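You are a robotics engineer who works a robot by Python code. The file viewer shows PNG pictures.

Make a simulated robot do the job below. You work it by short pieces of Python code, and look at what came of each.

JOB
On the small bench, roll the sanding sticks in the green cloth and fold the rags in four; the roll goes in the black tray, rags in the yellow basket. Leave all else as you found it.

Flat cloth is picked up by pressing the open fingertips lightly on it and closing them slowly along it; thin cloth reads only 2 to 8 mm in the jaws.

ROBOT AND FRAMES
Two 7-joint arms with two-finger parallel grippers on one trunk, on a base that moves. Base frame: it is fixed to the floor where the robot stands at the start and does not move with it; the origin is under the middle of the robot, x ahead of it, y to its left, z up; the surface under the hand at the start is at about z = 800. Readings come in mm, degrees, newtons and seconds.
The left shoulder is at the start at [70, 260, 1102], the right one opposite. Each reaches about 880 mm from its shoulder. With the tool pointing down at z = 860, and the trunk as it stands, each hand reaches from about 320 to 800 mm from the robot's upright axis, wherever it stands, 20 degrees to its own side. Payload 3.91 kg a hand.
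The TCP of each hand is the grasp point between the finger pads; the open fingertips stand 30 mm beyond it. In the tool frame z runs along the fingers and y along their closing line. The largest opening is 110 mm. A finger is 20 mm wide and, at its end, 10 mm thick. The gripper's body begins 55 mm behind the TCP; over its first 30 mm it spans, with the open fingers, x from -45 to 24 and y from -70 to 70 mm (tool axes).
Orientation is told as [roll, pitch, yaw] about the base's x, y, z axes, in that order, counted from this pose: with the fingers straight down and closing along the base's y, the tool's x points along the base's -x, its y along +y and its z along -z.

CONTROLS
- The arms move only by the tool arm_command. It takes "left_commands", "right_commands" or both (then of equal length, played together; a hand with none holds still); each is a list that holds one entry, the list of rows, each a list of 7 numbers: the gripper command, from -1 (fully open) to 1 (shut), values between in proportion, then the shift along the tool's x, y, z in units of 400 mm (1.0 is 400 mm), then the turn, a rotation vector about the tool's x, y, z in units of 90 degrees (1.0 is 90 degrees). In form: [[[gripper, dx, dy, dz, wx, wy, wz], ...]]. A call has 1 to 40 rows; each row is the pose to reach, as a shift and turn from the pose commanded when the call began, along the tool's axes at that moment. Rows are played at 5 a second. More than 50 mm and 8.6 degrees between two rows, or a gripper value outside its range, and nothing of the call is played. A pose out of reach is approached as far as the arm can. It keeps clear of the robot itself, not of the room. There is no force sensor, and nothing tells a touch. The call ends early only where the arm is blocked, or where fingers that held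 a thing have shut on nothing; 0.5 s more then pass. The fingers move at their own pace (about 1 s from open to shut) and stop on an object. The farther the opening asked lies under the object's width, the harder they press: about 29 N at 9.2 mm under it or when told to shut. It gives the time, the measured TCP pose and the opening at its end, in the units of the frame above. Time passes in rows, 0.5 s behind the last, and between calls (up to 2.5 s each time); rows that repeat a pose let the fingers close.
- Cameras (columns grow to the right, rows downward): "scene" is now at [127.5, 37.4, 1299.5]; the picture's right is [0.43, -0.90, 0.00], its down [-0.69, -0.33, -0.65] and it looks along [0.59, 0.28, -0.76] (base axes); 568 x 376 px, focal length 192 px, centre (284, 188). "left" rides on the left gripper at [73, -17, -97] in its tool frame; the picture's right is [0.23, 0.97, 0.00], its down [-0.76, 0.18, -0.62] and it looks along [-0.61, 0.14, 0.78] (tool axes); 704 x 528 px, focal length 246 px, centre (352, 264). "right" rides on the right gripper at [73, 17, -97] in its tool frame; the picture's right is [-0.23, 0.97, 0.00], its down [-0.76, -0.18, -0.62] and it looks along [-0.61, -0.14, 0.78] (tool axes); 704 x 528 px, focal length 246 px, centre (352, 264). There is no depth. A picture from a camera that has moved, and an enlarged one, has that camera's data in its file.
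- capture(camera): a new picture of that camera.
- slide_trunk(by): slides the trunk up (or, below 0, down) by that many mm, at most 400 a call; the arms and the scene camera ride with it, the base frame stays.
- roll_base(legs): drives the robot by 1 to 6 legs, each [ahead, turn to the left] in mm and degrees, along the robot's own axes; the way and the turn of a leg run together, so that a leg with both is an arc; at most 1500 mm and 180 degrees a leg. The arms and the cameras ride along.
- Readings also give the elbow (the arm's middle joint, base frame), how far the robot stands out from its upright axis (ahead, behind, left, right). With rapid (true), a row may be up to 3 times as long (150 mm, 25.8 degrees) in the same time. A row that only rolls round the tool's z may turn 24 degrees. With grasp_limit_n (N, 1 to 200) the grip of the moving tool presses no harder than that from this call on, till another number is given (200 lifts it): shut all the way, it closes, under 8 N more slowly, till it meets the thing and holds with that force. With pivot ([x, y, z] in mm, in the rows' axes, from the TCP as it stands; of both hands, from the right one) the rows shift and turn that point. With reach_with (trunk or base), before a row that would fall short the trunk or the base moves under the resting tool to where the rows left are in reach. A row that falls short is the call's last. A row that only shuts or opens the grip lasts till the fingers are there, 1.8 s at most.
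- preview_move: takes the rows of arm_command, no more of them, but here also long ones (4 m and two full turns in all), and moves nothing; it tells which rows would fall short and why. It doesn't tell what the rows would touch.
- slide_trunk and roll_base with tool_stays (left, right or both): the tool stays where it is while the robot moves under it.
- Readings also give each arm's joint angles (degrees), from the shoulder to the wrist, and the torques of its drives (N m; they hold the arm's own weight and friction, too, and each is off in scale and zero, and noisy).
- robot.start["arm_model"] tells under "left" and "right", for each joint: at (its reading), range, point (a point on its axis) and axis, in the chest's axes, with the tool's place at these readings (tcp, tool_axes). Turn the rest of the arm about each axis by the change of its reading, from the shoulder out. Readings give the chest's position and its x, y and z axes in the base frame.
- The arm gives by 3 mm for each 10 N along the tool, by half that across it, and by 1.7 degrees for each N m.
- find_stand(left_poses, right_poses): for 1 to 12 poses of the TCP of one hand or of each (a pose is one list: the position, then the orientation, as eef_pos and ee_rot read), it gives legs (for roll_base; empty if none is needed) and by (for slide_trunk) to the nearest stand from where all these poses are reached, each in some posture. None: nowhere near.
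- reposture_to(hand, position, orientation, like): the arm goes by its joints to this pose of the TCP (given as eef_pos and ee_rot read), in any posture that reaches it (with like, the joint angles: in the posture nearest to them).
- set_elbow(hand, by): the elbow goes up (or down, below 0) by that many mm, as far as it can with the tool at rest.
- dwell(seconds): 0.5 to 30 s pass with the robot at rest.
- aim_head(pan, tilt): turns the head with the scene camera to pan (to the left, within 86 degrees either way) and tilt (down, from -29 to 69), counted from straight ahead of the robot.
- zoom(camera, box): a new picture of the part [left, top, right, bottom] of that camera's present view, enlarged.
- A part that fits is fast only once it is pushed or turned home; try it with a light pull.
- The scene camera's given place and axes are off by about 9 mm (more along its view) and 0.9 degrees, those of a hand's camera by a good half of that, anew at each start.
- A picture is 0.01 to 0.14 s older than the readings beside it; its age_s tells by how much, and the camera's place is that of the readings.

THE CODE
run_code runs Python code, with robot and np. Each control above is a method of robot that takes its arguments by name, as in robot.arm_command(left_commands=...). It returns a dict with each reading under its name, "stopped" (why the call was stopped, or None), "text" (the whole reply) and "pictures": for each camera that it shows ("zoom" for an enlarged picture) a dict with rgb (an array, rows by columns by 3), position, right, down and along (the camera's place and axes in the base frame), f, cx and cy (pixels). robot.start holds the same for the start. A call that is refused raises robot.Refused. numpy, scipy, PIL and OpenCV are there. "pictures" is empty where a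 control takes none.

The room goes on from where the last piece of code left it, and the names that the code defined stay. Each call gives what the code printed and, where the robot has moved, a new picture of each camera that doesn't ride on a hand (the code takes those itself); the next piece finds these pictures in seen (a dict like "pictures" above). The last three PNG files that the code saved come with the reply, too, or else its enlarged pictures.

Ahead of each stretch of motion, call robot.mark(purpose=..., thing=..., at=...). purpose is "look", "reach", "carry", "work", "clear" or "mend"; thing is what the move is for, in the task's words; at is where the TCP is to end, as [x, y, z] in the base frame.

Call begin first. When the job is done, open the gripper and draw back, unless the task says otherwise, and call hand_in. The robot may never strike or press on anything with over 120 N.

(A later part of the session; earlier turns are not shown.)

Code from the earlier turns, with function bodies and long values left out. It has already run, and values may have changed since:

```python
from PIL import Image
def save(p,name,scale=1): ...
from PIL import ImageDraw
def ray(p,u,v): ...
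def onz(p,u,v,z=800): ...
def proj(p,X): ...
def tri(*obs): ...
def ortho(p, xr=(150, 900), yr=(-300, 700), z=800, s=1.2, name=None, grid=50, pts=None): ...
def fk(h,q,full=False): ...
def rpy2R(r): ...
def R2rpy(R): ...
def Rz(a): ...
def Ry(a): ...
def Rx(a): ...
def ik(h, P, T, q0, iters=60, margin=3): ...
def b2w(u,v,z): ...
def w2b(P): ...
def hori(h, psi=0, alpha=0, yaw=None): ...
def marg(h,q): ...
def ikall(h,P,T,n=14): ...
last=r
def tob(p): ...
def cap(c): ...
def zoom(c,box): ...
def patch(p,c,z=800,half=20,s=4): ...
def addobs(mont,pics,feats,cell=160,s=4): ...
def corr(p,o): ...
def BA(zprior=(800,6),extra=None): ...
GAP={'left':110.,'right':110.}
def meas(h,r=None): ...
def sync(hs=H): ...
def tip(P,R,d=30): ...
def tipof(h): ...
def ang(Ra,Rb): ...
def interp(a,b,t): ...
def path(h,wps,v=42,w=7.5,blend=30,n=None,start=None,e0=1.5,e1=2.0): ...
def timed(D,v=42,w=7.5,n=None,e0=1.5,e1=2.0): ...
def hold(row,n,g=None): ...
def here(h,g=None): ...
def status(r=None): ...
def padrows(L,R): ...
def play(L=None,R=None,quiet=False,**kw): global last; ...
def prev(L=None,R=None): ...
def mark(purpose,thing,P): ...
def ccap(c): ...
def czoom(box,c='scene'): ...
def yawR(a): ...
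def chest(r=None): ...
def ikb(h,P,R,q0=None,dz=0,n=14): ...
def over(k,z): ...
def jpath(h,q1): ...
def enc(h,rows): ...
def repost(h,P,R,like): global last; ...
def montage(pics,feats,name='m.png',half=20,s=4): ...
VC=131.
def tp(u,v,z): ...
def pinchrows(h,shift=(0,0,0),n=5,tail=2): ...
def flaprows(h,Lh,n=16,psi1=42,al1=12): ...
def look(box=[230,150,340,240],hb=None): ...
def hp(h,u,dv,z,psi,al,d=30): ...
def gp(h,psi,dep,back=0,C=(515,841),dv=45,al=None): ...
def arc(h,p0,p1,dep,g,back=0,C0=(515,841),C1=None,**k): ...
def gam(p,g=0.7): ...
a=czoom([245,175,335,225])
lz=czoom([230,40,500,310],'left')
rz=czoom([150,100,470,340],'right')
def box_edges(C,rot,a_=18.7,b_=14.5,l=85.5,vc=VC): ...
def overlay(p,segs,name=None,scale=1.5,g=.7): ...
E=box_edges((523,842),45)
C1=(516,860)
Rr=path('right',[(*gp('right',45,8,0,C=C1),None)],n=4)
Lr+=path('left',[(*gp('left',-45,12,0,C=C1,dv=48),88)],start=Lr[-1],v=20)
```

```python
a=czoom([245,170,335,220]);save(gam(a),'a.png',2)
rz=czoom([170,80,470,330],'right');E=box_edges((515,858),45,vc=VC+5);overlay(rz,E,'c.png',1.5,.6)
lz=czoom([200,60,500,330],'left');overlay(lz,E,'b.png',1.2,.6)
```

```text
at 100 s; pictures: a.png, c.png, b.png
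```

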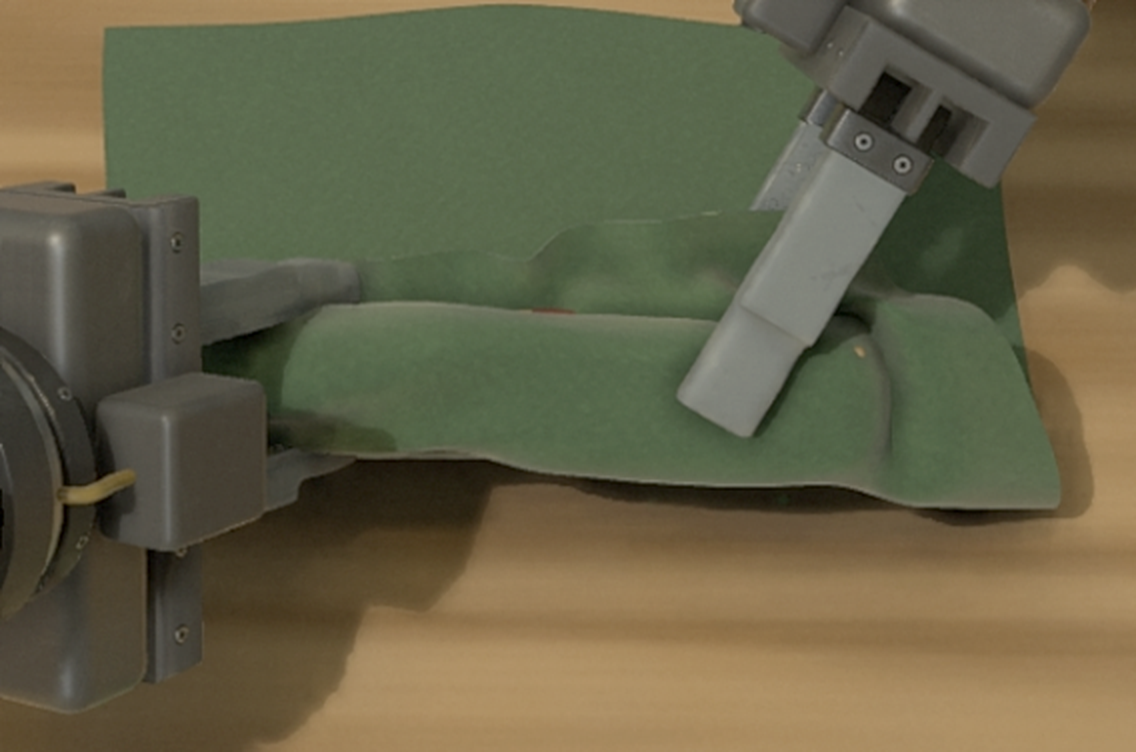

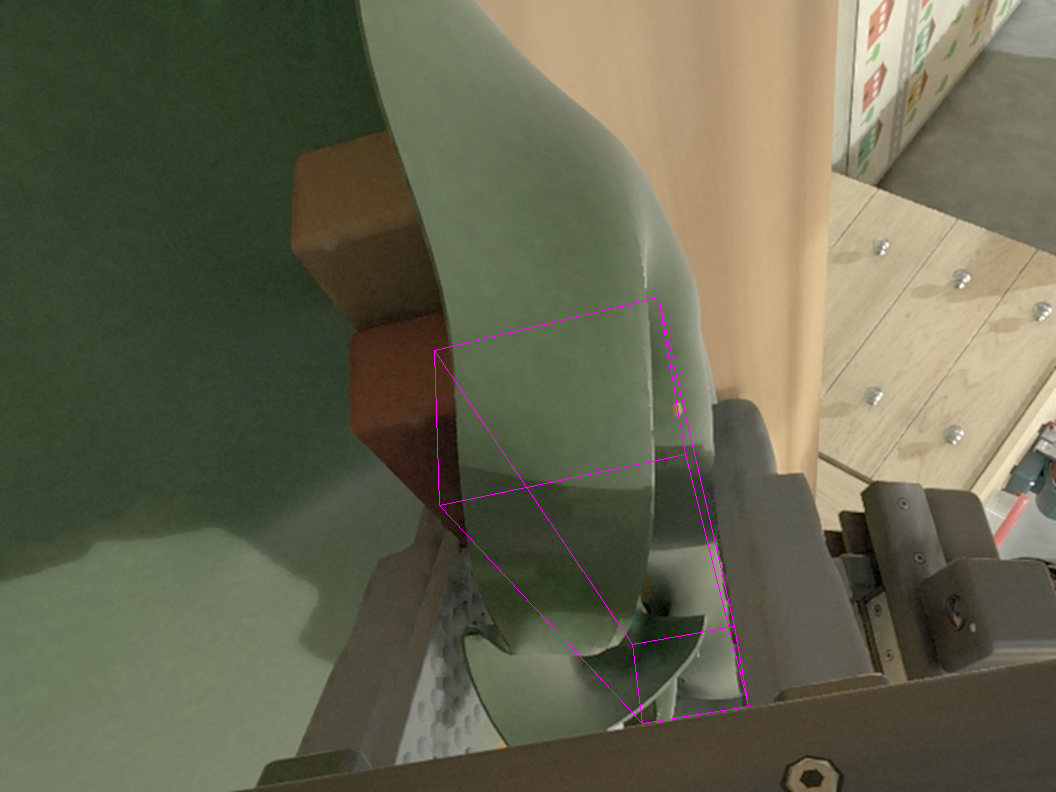

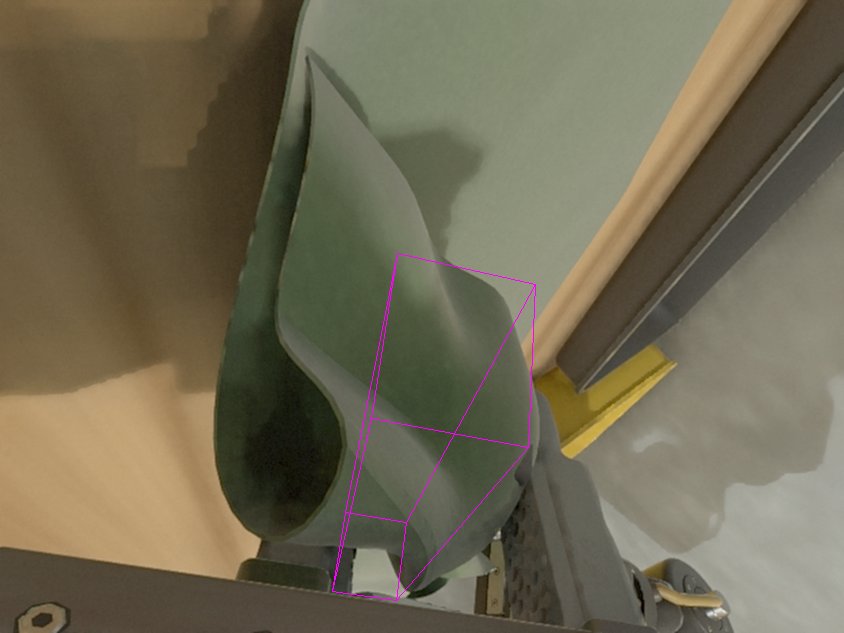

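```python
last=robot.capture(camera='right') if False else last
P,R=meas('right')
def onplane(p,x,y,P0,n):
    o,d=ray(p,x,y);return o+d*((P0-o)@n)/(d@n)
nF=Ry(45)@np.array([1.,0,0]);C=np.array([515,VC,858.])
for off in (19.8,24):
  print('off',off)
  for nm,x,y in [('brown bot',297,157),('brown top',292,243),('brown top far',358,330),('red bot',351,342),('red top',351,430),('red top far',458,545)]:
    X=onplane(rz,x/1.5,y/1.5,P+nF*off,nF);print(nm,X.round(1),(Ry(45).T@(X-C)).round(1))
print(P,R.round(2),rz['position'],(Ry(45).T@(rz['position']-C)).round(1),(Ry(45).T@(tipof('right')-C)).round(1))
```

```text
off 19.8
brown bot [518.8  12.7 834.5] [  19.3 -118.3  -13.9]
brown top [528.5  12.8 844.1] [  19.3 -118.2   -0.3]
brown top far [528.8  27.4 844.4] [ 1.930e+01 -1.036e+02  1.000e-01]
red bot [531.1  25.7 846.7] [  19.3 -105.3    3.4]
red top [540.2  26.1 855.9] [  19.3 -104.9   16.3]
red top far [540.8  58.8 856.5] [ 19.3 -72.2  17.2]
off 24
brown bot [515.7  18.7 825.4] [  23.5 -112.3  -22.6]
brown top [526.3  18.7 836. ] [  23.5 -112.3   -7.6]
brown top far [526.6  34.8 836.3] [ 23.5 -96.2  -7.2]
red bot [529.1  33.  838.8] [ 23.5 -98.   -3.6]
red top [539.2  33.4 848.9] [ 23.5 -97.6  10.6]
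red top far [539.9  69.3 849.6] [ 23.5 -61.7  11.6]
[531.02402837  68.16040857 874.7       ] [[-0.36 -0.7  -0.61]
 [-0.87  0.    0.5 ]
 [-0.35  0.71 -0.61]] [550.59815608 -46.80795454 925.6393738 ] [ -22.7 -177.8   73. ] [ -0.5 -47.9  -2.9]
at 100 s; pictures: none, as the robot has not moved
```

```python
C1=(514,857.5)
Lr=[(*gp('left',-45,12,0,C=C1,dv=48),48)]*2
Lr+=path('left',[(*gp('left',-45,15,0,C=C1,dv=24),48)],start=Lr[-1],v=12)
Lr+=[(Lr[-1][0],Lr[-1][1],g) for g in (40,32,0,0)]
mark('mend','sanding sticks in the green cloth',Lr[-1][0])
prev(Lr);play(Lr,grasp_limit_n=15);V=look()
rz=czoom([170,80,470,330],'right');overlay(rz,E,'c.png',1.2,.6)
```

```text
10 rows: every row is in reach
NOTE ["left joints allow a turn about the tool's z of: [210.0, -160.0]"]
left tip [524.1 155.2 846.1] dev [-0.4  0.1 -0.6] 0.5 gap 34.2 q [55, 32, -90, 126, -21, -61, 23] elb [ 389.  571. 1011.]
right tip [510.3  85.2 854.8] dev [-0.  -0.8  0.4] 0.4 gap 39.8 q [82, 15, -106, 69, -64, 51, 71] elb [ 493. -197. 1144.]
t 104.6 stopped None chest z 1201.4
at 105 s; pictures: scene, a.png, b.png, c.png
```

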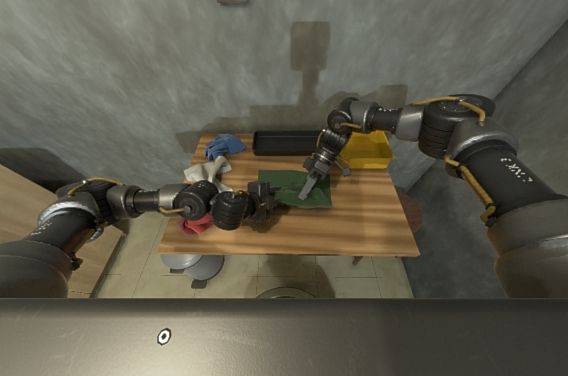

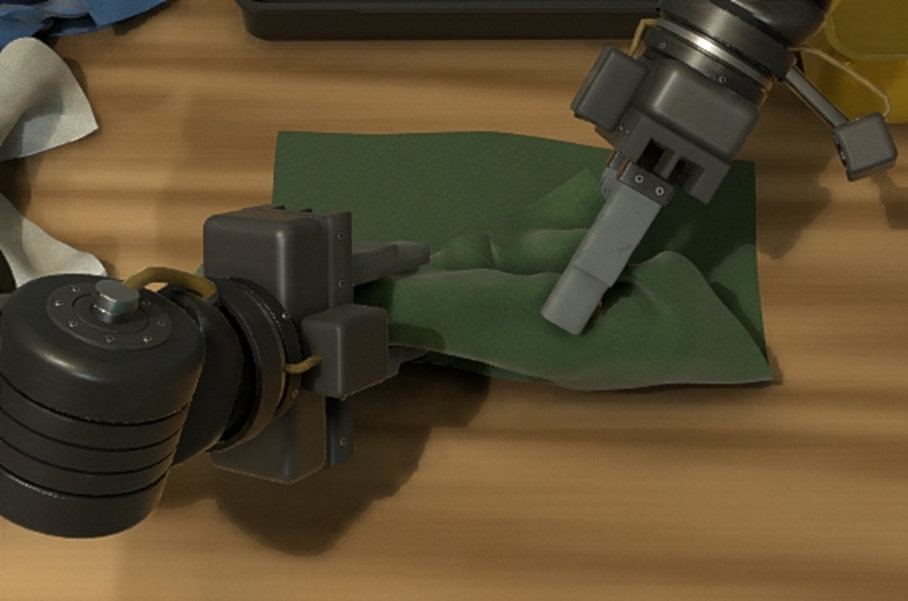

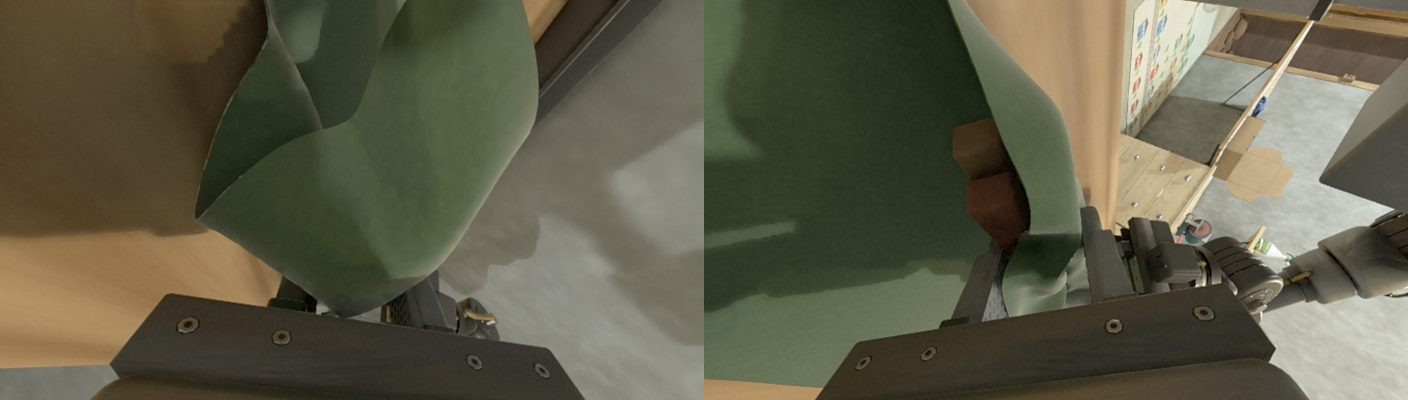

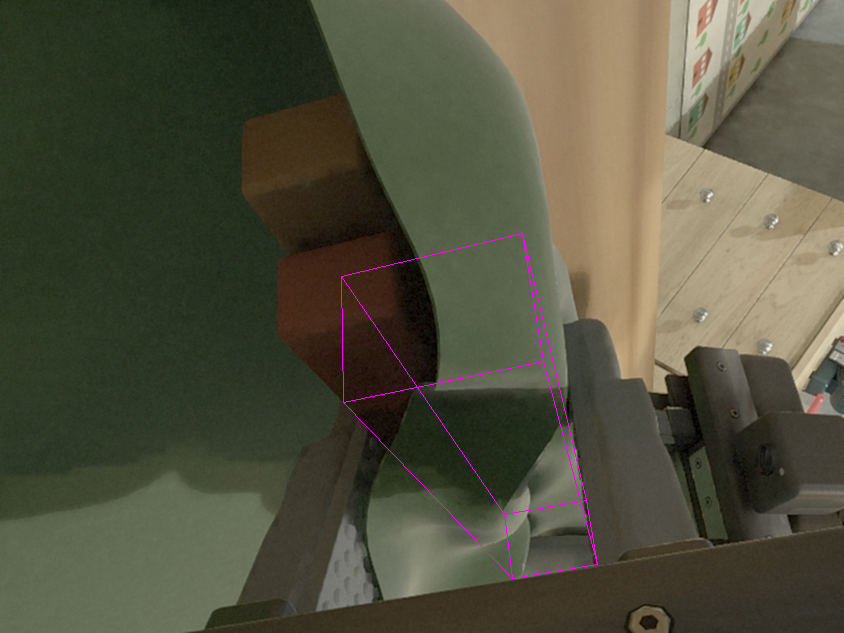

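```python
a=czoom([245,165,340,220]);save(gam(a,.6),'a.png',2.2)
save(gam(ccap('left'),.6),'b.png',1.5);save(gam(ccap('right'),.5),'c.png',1.5)
```

```text
at 105 s; pictures: a.png, b.png, c.png
```

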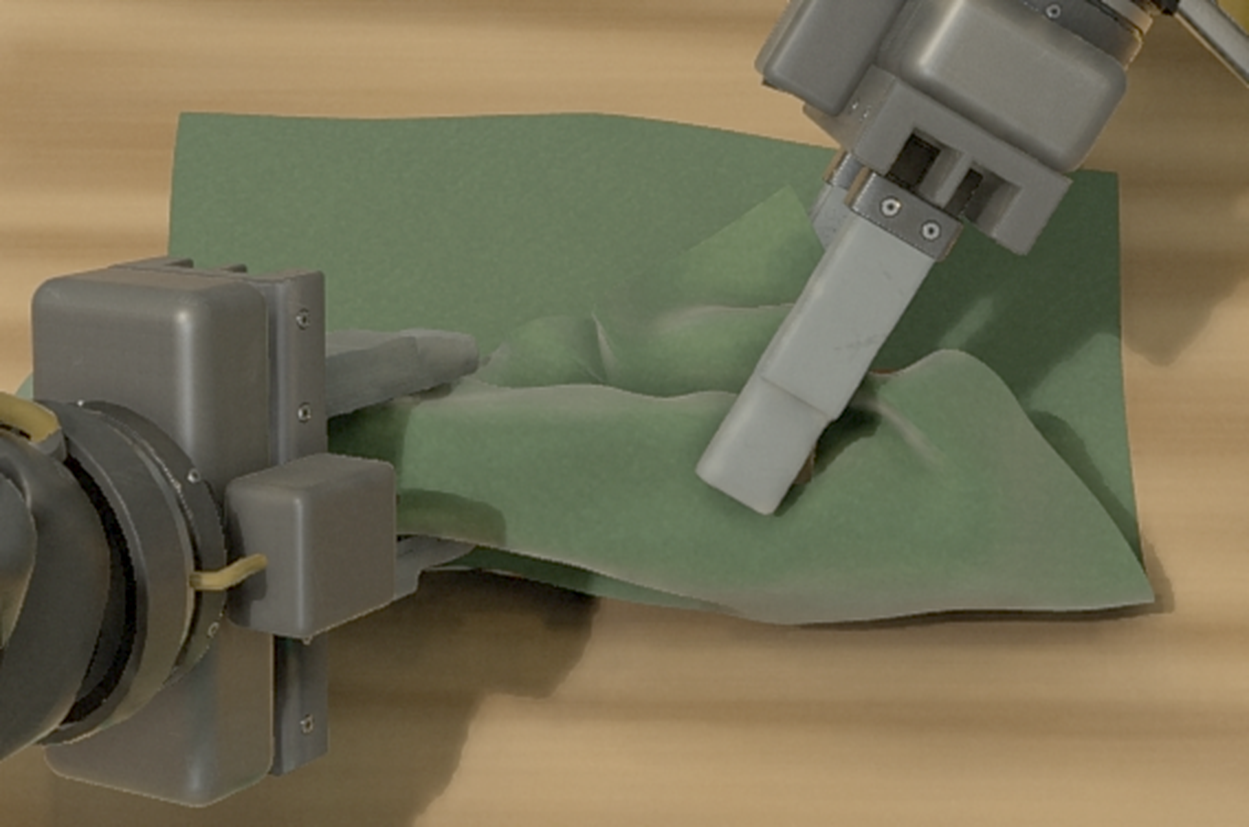

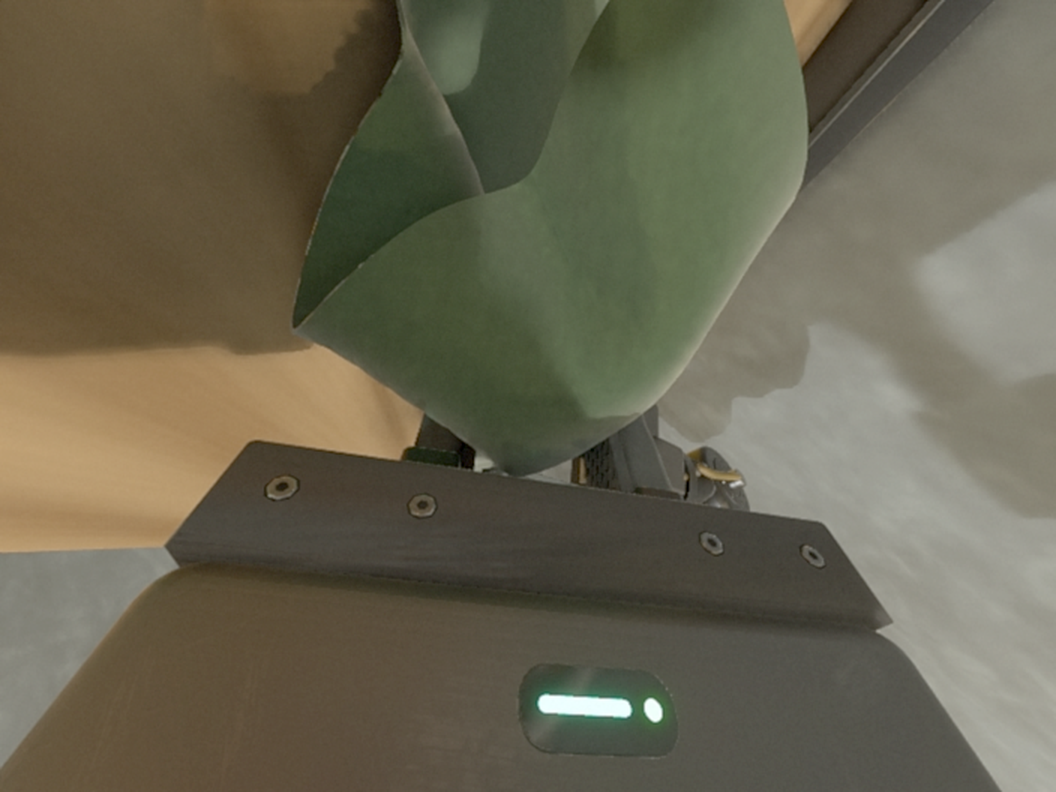

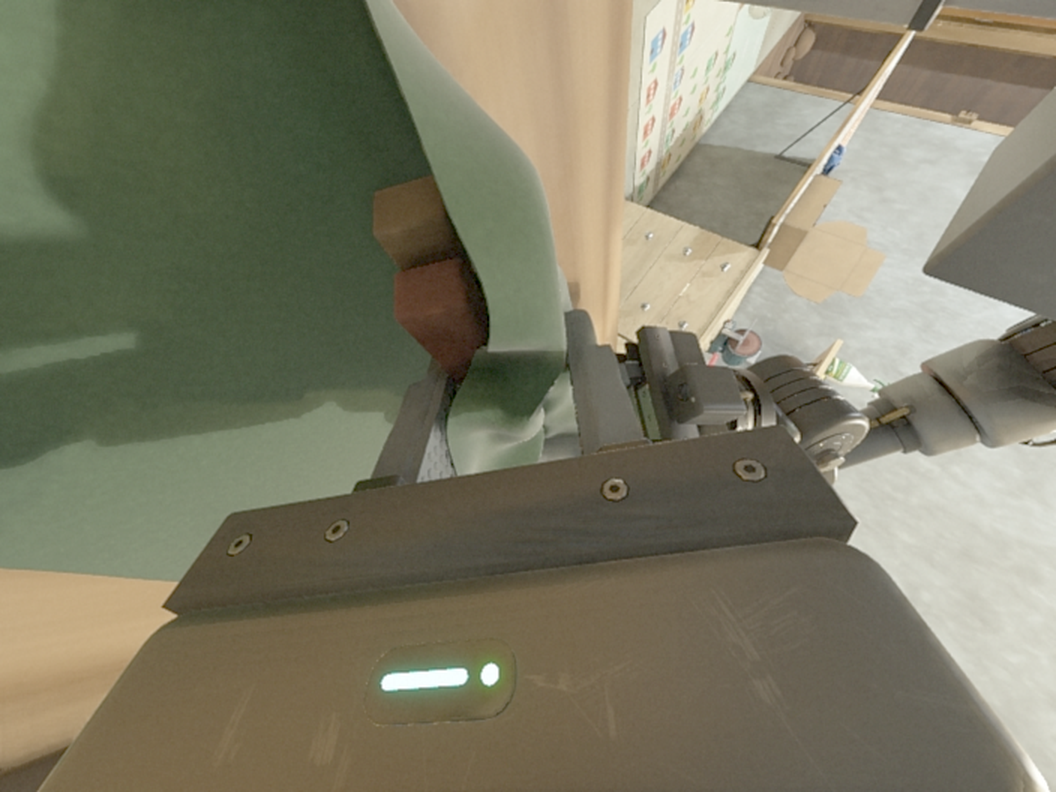

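```python
Rr=hold(here('right'),2,60)+path('right',[(*gp('right',45,8,62,C=(516,860),dv=50),60)],v=22)
mark('clear','sanding sticks in the green cloth',Rr[-1][0])
play(R=Rr)
def look3(box=[235,160,345,225],g=.6):
    a=czoom(box);save(gam(a,g),'a.png',2)
    l_=ccap('left');r_=ccap('right');save(gam(l_,g),'b.png',1.2);save(gam(r_,g),'c.png',1.2)
    return a,l_,r_
V=look3()
```

```text
NOTE ["right joints allow a turn about the tool's z of: [120.0, -280.0]"]
left tip [524.6 154.8 846.6] dev [ 0.  -0.3 -0.3] 0.2 gap 33.1 q [55, 32, -90, 126, -20, -61, 22] elb [ 388.  571. 1010.]
right tip [548.   49.3 892.5] dev [-0.3 -0.8  0.1] 0.3 gap 59.8 q [89, 14, -114, 62, -68, 63, 64] elb [ 499. -191. 1183.]
t 106.8 stopped None chest z 1201.4
at 107 s; pictures: scene, a.png, b.png, c.png
```

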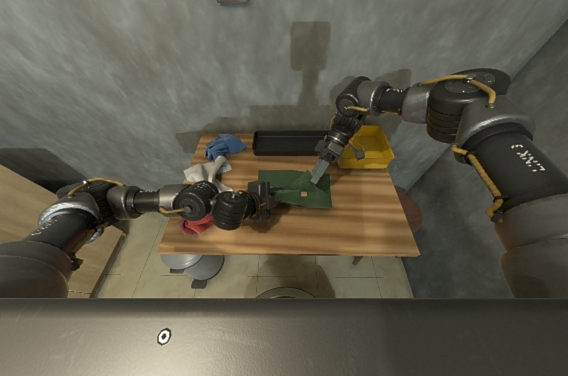

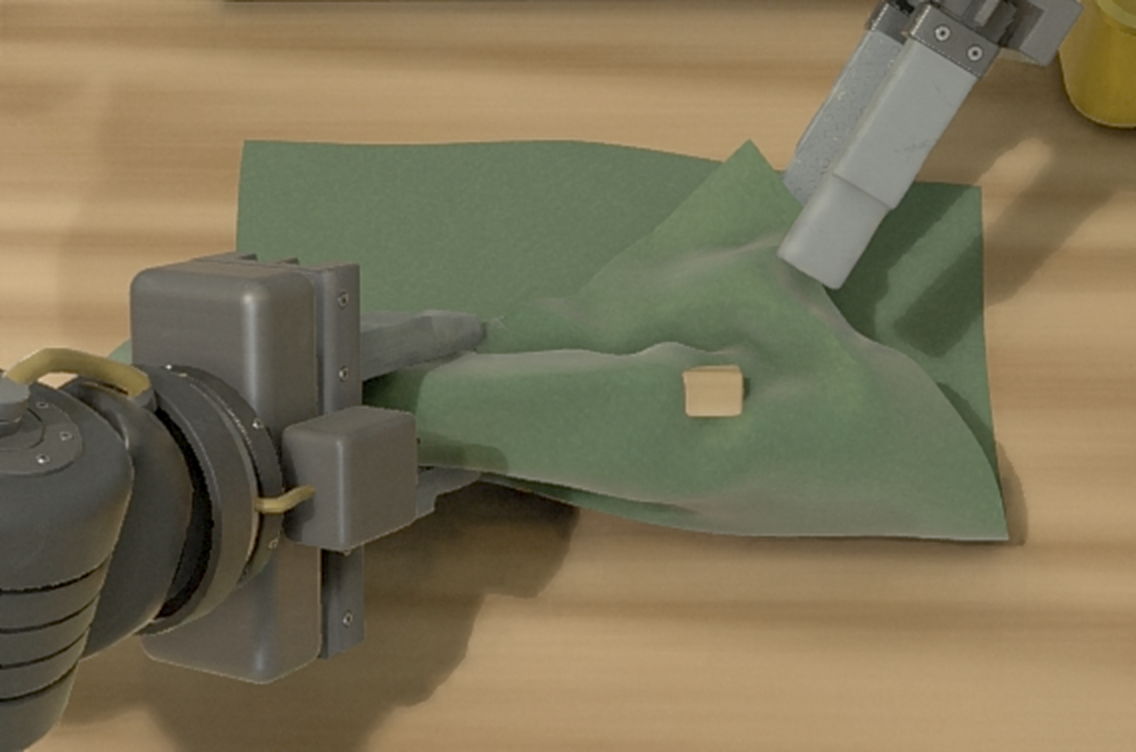

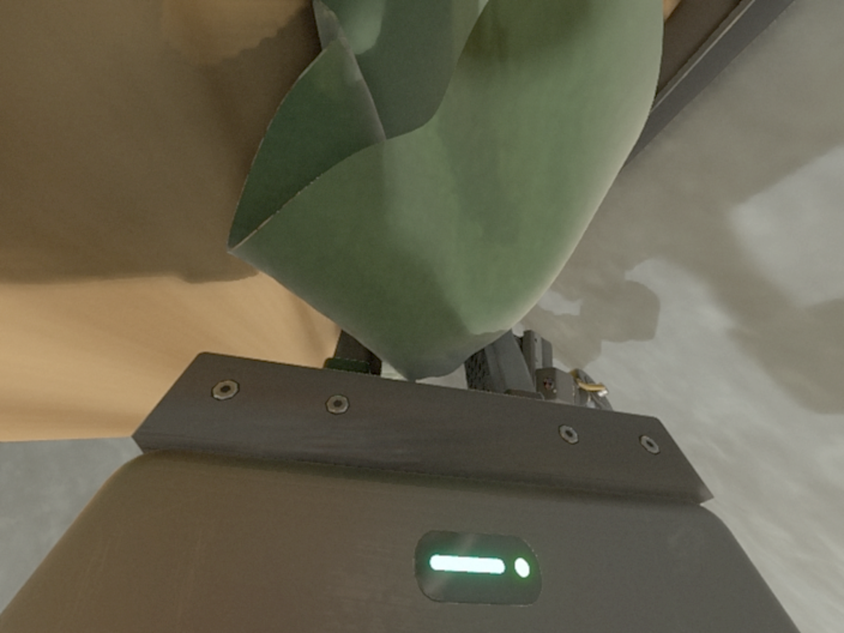

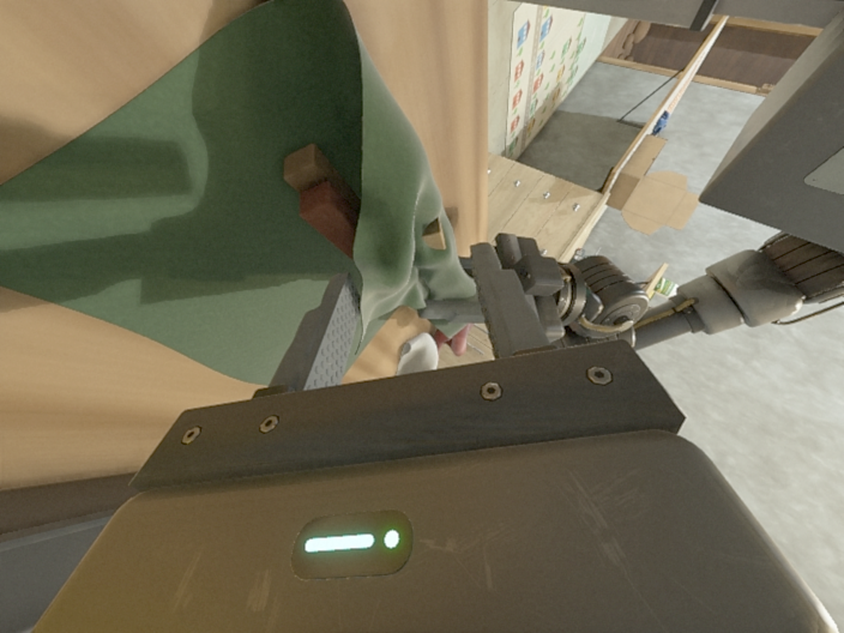

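```python
a=czoom([275,165,340,215]);rz=czoom([230,0,450,300],'right')
def gridimg(p,name,scale=1.5,g=.6,step=50):
    I=Image.fromarray(gam(p,g)['rgb']);I=I.resize((int(I.width*scale),int(I.height*scale)),Image.LANCZOS);I.save(name);return I
gridimg(a,'a.png',2,.6);gridimg(rz,'c.png',1.8,.55)
```

```text
at 107 s; pictures: a.png, c.png
```

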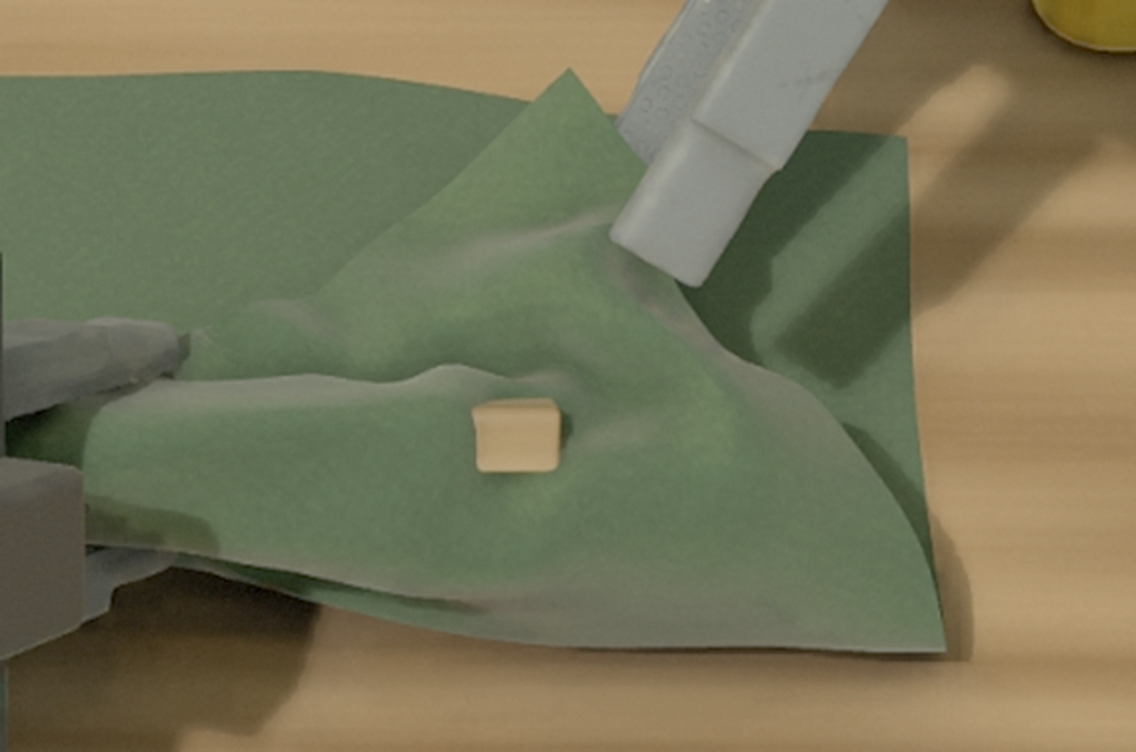

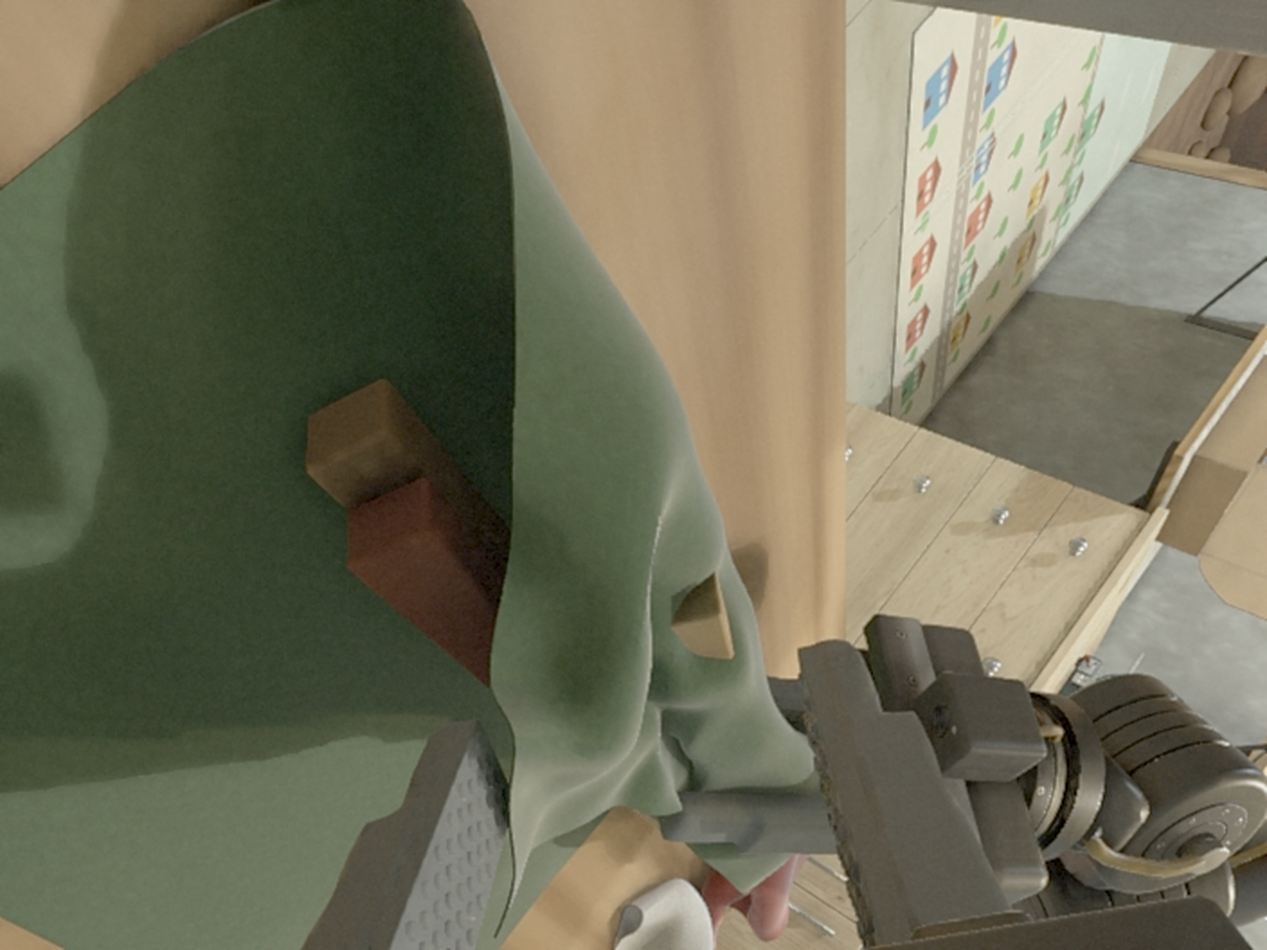

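```python
def dens(pl,sc,n=30):
    pl=np.array(pl,float)/sc
    return np.vstack([np.linspace(pl[i],pl[i+1],n,endpoint=False) for i in range(len(pl)-1)]+[pl[-1:]])
def match(pa,pla,sa,pb,plb,sb):
    Bp=dens(plb,sb);out=[]
    for x,y in np.array(pla,float)/sa:
        best=None
        for u,v in Bp:
            o1,d1=ray(pa,x,y);o2,d2=ray(pb,u,v);n=np.cross(d1,d2);e=abs((o1-o2)@n)/np.linalg.norm(n)
            if best is None or e<best[0]:best=(e,u,v)
        X,_=tri((pa,x,y),(pb,best[1],best[2]));out.append(X);print((x*sa,y*sa),X.round(1),round(best[0],1),(round(best[1]*sb),round(best[2]*sb)))
    return np.array(out)
EDG=match(a,[(945,651),(932,570),(900,505),(850,432),(800,387),(725,350),(680,285),(570,69)],2,rz,[(380,-30),(462,0),(495,70),(513,180),(514,500),(492,680),(513,745),(510,820),(517,880),(498,935)],1.8)
print(tri((a,557/2,470/2),(rz,716/1.8,575/1.8)),tri((a,559/2,412/2),(rz,733/1.8,656/1.8)))
for nm,pts,pts2 in [('red',[(348,510),(428,479),(432,536),(348,568)],0),('brown',[(308,415),(385,380),(389,436),(308,472)],0)]:
    d=[ray(rz,x/1.8,y/1.8) for x,y in pts];o=d[0][0]
    for v in (-10,0,15,30,45):
        X=np.array([o+dd*(v-o[1])/dd[1] for _,dd in d]);print(nm,v,X.mean(0).round(1),np.linalg.norm(X-np.roll(X,1,0),axis=1).round(1))
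```

```text
(np.float64(945.0), np.float64(651.0)) [489.1 -25.3 818.5] 0.0 (399, -23)
(np.float64(932.0), np.float64(570.0)) [495.8 -18.6 842.8] 0.1 (497, 85)
(np.float64(900.0), np.float64(505.0)) [506.8 -11.1 852. ] 0.1 (513, 201)
(np.float64(850.0), np.float64(432.0)) [ 5.208e+02 -7.000e-01  8.592e+02] 0.6 (514, 340)
(np.float64(800.0), np.float64(387.0)) [530.6  10.  862.3] 0.2 (514, 447)
(np.float64(725.0), np.float64(350.0)) [541.   25.6 861.5] 0.0 (507, 554)
(np.float64(680.0), np.float64(285.0)) [555.2  35.  866.1] 0.5 (496, 650)
(np.float64(570.0), np.float64(69.0)) [597.1  60.  891.2] 0.2 (498, 935)
(array([502.29785593,  66.32588792, 872.9356197 ]), [np.float64(0.7), np.float64(0.7)]) (array([512.89973407,  68.67002567, 885.55119679]), [np.float64(4.8), np.float64(4.8)])
red -10 [560.3 -10.  877.3] [ 9.8 11.5  9.8 11.7]
red 0 [556.6   0.  865.2] [11.2 13.2 11.2 13.3]
red 15 [551.2  15.  847. ] [13.3 15.6 13.2 15.8]
red 30 [545.8  30.  828.9] [15.3 18.  15.3 18.2]
red 45 [540.3  45.  810.7] [17.4 20.5 17.4 20.7]
brown -10 [551.  -10.  858.6] [11.2 12.2 11.3 12.3]
brown 0 [546.1   0.  843.8] [12.8 13.9 12.8 14.1]
brown 15 [538.7  15.  821.7] [15.1 16.5 15.2 16.7]
brown 30 [531.3  30.  799.6] [17.5 19.1 17.6 19.3]
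brown 45 [523.9  45.  777.5] [19.9 21.7 20.  21.9]
at 107 s; pictures: none, as the robot has not moved
```

```python
Rq=hori('right',50,38)
Rr=path('right',[(tip([545,-35,893],Rq),Rq,40),(tip([514,-45,860],Rq),Rq,None),(tip([511,10,856],Rq),Rq,None)],v=24,blend=18,e1=2.5)
mark('mend','green cloth',Rr[-1][0])
prev(R=Rr);play(R=Rr);V=look3()
```

```text
10 rows: every row is in reach
NOTE ["right joints allow a turn about the tool's z of: [110.0, -280.0]"]
left tip [524.6 154.8 846.6] dev [ 0.  -0.2 -0.3] 0.2 gap 33.1 q [55, 32, -90, 126, -20, -61, 22] elb [ 388.  571. 1010.]
right tip [510.2  10.4 855.5] dev [-0.8  0.3 -0.5] 0.2 gap 39.8 q [81, 26, -107, 71, -63, 58, 68] elb [ 473. -268. 1136.]
t 109.2 stopped None chest z 1201.5
at 109 s; pictures: scene, a.png, b.png, c.png
```

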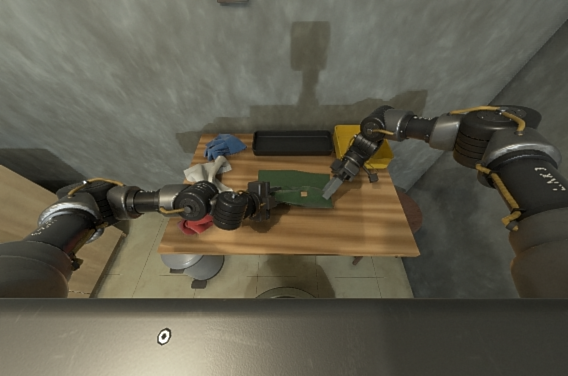

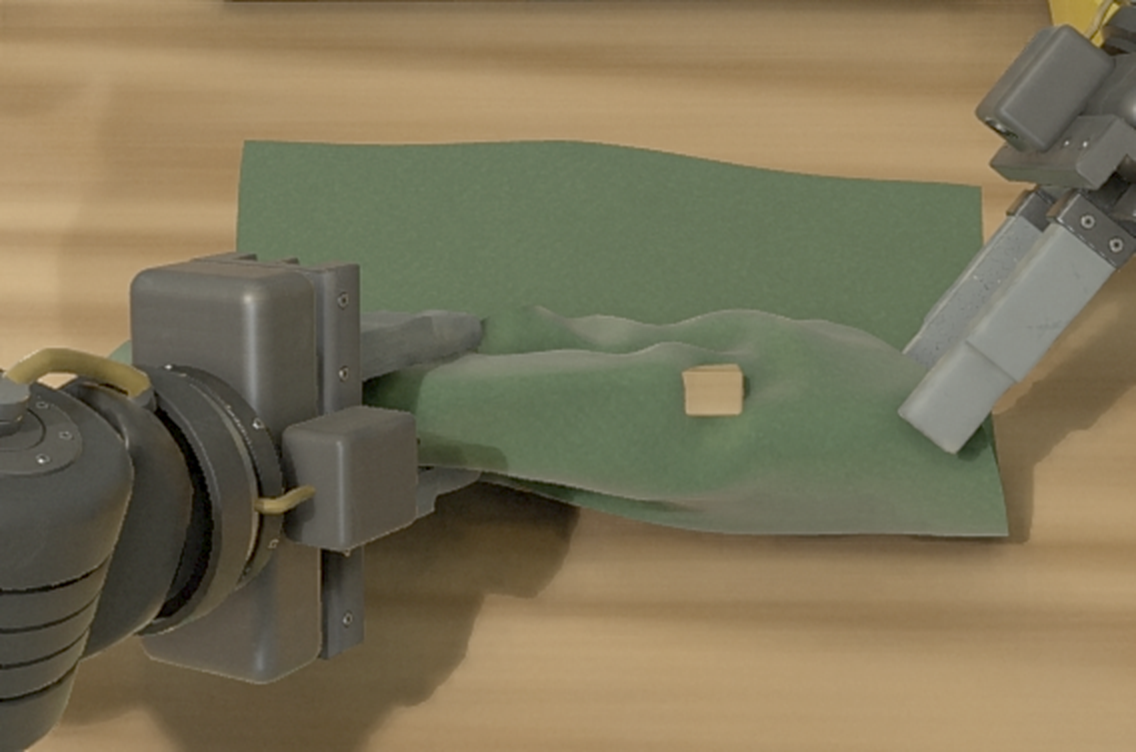

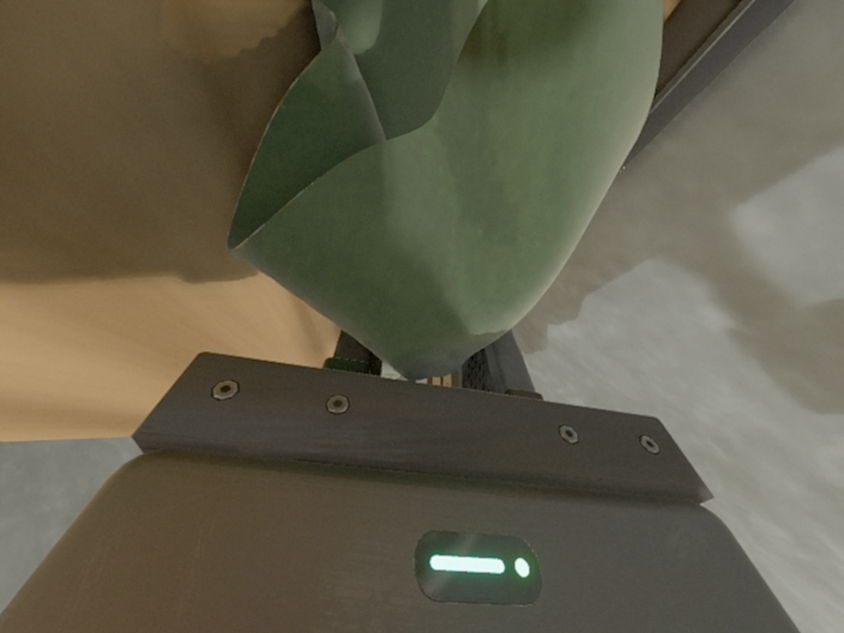

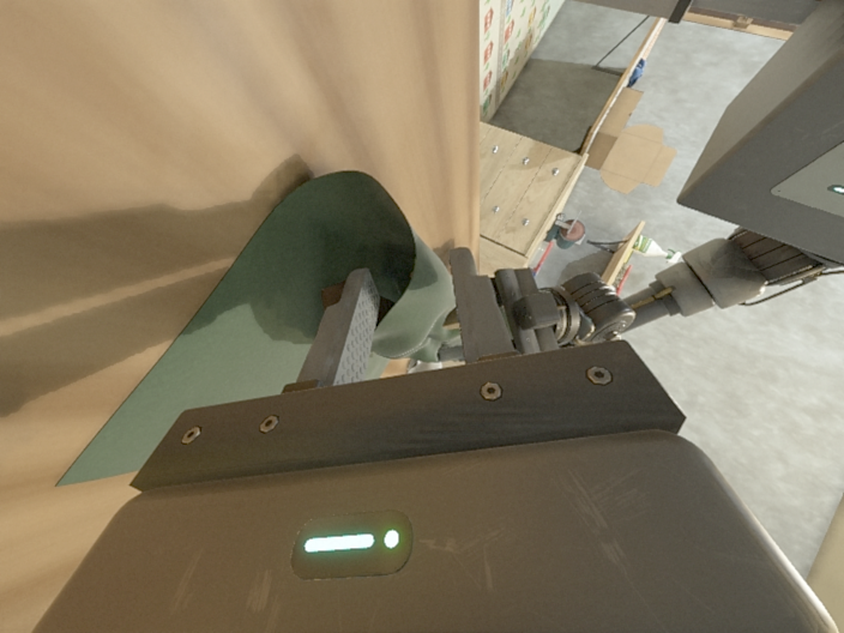

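```python
Rr=[here('right',g) for g in (26,12,0,0)]
Rr+=path('right',[(tip([508,-20,866],Rq),Rq,0)],start=Rr[-1],v=8)
play(R=Rr,grasp_limit_n=15);V=look3()
```

```text
NOTE ["right joints allow a turn about the tool's z of: [120.0, -270.0]"]
left tip [524.4 150.8 847.9] dev [-0.1 -4.   0.9] 0.4 gap 33.1 q [55, 32, -90, 126, -19, -61, 22] elb [ 388.  569. 1009.]
right tip [507.2 -16.6 865.8] dev [-0.9  3.2 -0.3] 0.6 gap 1.8 q [82, 30, -108, 73, -64, 60, 65] elb [ 465. -288. 1145.]
t 113.3 stopped None chest z 1201.5
at 113 s; pictures: scene, a.png, b.png, c.png
```

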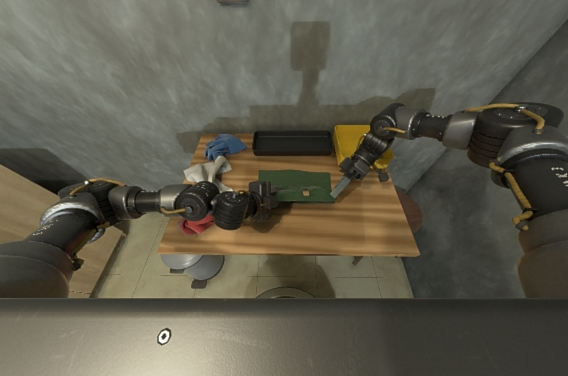

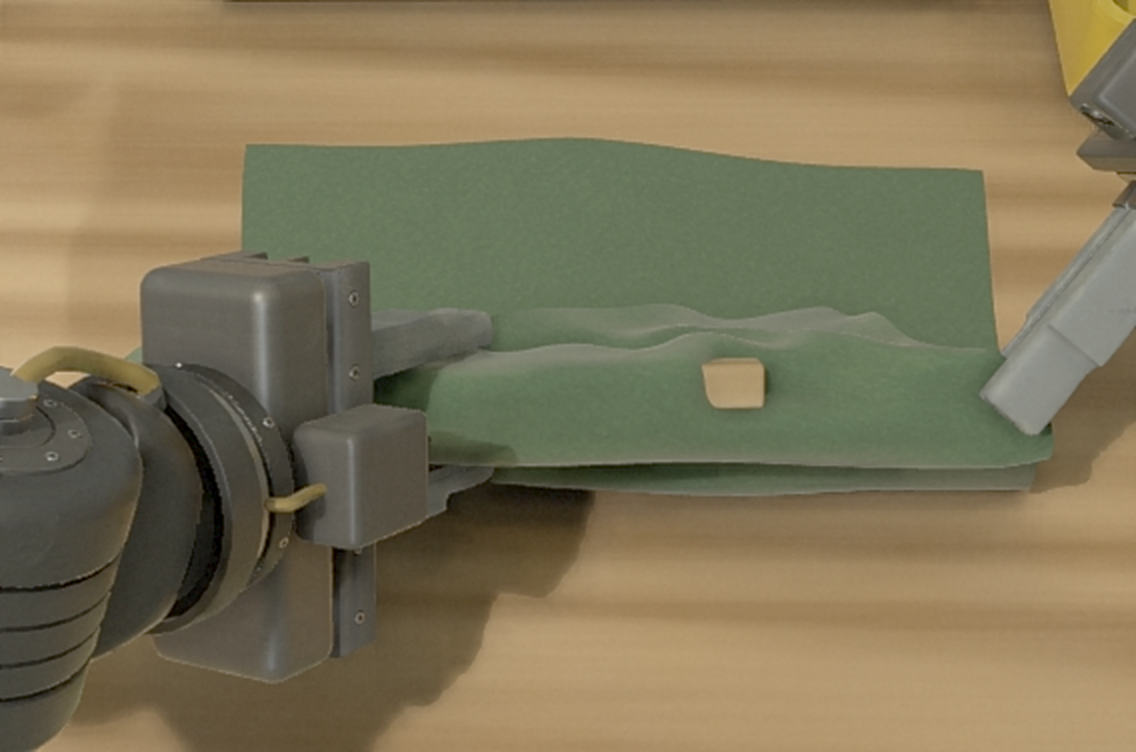

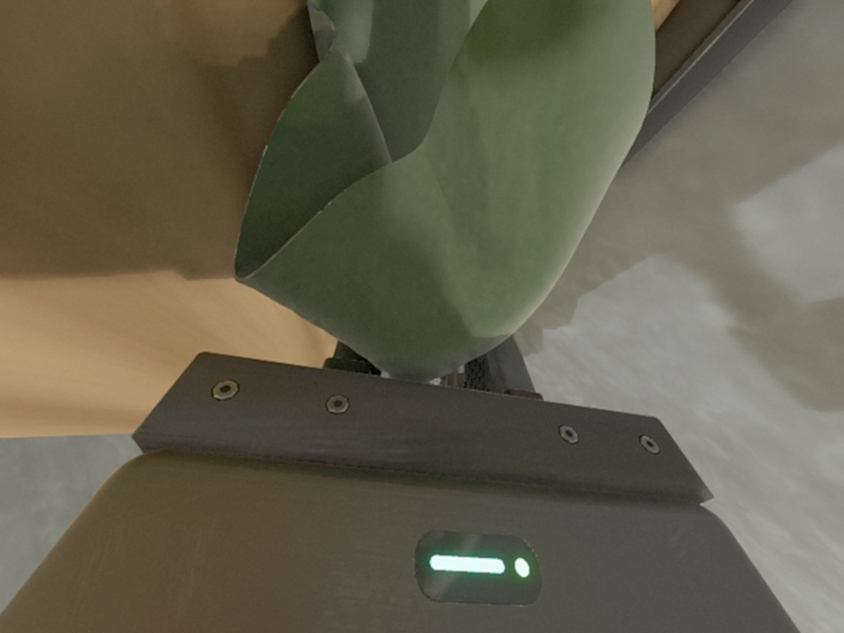

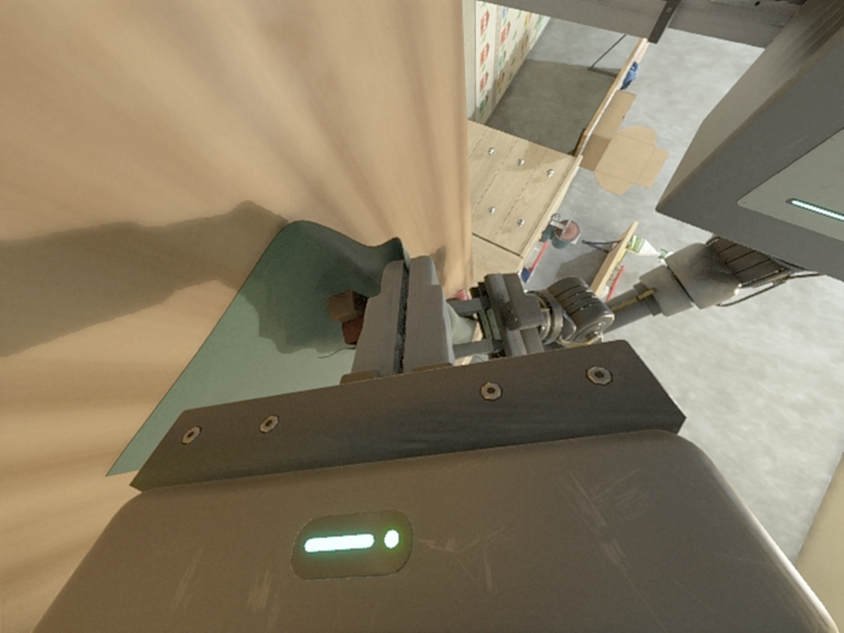

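```python
mark('mend','sanding sticks in the green cloth',gp('left',0,15,0,C=(535,823),dv=24)[0])
Rr=path('right',[(tip([509,-8,862],Rq),Rq,0)],n=2);Rr+=hold(Rr[-1],2,36)
R5=hori('right',20,25)
Rr+=path('right',[(tip([514,-50,866],Rq),Rq,36),(tip([530,-45,900],R5),R5,36)],start=Rr[-1],v=20,w=6,blend=20)
D=[(*gp('left',-45+45*t,15,0,C=(514+21*t,857.5-34.5*t**1.5),dv=24),0) for t in np.linspace(0,1,31)]
Lr=hold(here('left'),6)+timed(D,v=10,w=6)
play(Lr,Rr);V=look3()
```

```text
STOPPED t: 117.0
left_eef_pos: [471.7, 277.4, 857.9]
left_ee_rot: [26.5, -27.4, -90.3]
left_finger_gap: 21.8
left_joint angles: [68.7, 28.2, -89.4, 117.2, -50.8, -36.2, 62.2]
left_joint torques: [17.09, 1.26, 8.93, 3.26, 1.29, -0.35, 0.1]
left_elbow: [310.0, 627.0, 1076.0]
right_eef_pos: [537.2, 53.9, 907.5]
right_ee_rot: [35.7, -25.0, 84.7]
right_finger_gap: 35.8
right_joint angles: [89.6, 35.8, -106.5, 86.7, -63.9, 42.3, 65.2]
right_joint torques: [22.25, -1.26, 7.99, -0.65, 0.32, 0.73, 0.25]
right_elbow: [510.0, -219.0, 1191.0]
left joints allow a turn about the tool's z of: [240.0, -110.0]
right joints allow a turn about the tool's z of: [110.0, -260.0]
trunk travel left (down, up): [-712.0, 228.0]
robot x, y, heading: [19.0, 134.0, 13.4]
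stands out: [630.0, 280.0, 470.0, 540.0]
chest position: [21.4, 135.1, 1201.8]
chest axes: [[0.9729, 0.2311, -0.0003], [-0.2311, 0.9729, 0.0002], [0.0003, -0.0001, 1.0]]
head pan, tilt: [0.0, 55.1]
stopped in row 11 (left hand): the held thing left the tool; the commanded pose is now the measured one
left tip [530.6 154.6 834.1] dev [-14.7  -0.4  23.9] 23.3 gap 21.8 q [69, 28, -89, 117, -51, -36, 62] elb [ 437.  546. 1076.]
right tip [522.7 -47.6 885.4] dev [ -3.1  -5.  -18. ] 13.0 gap 35.8 q [90, 36, -106, 87, -64, 42, 65] elb [ 451. -323. 1191.]
t 117.0 stopped stopped in row 11 (left hand): the held thing left the tool; the commanded pose is now the measured one chest z 1201.8
Traceback (most recent call last):
  File "code53", line 8, in <module>
    play(Lr,Rr);V=look3()
    ~~~~^^^^^^^
  File "code12", line 65, in play
    print('STOPPED',last['text']);status();raise RuntimeError('stopped')
                                           ^^^^^^^^^^^^^^^^^^^^^^^^^^^^^
RuntimeError: stopped
at 117 s; pictures: scene
```

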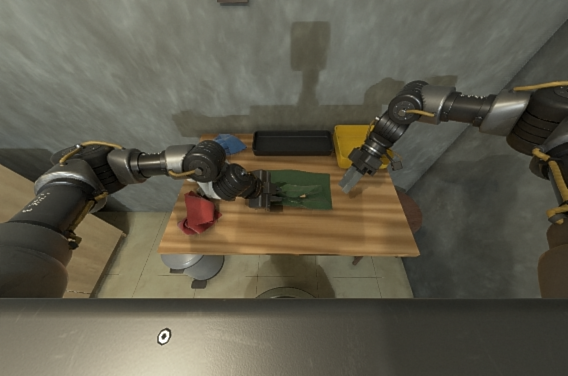

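```python
sync();GAP['left']=0;GAP['right']=36
V=look3()
```

```text
at 117 s; pictures: a.png, b.png, c.png
```

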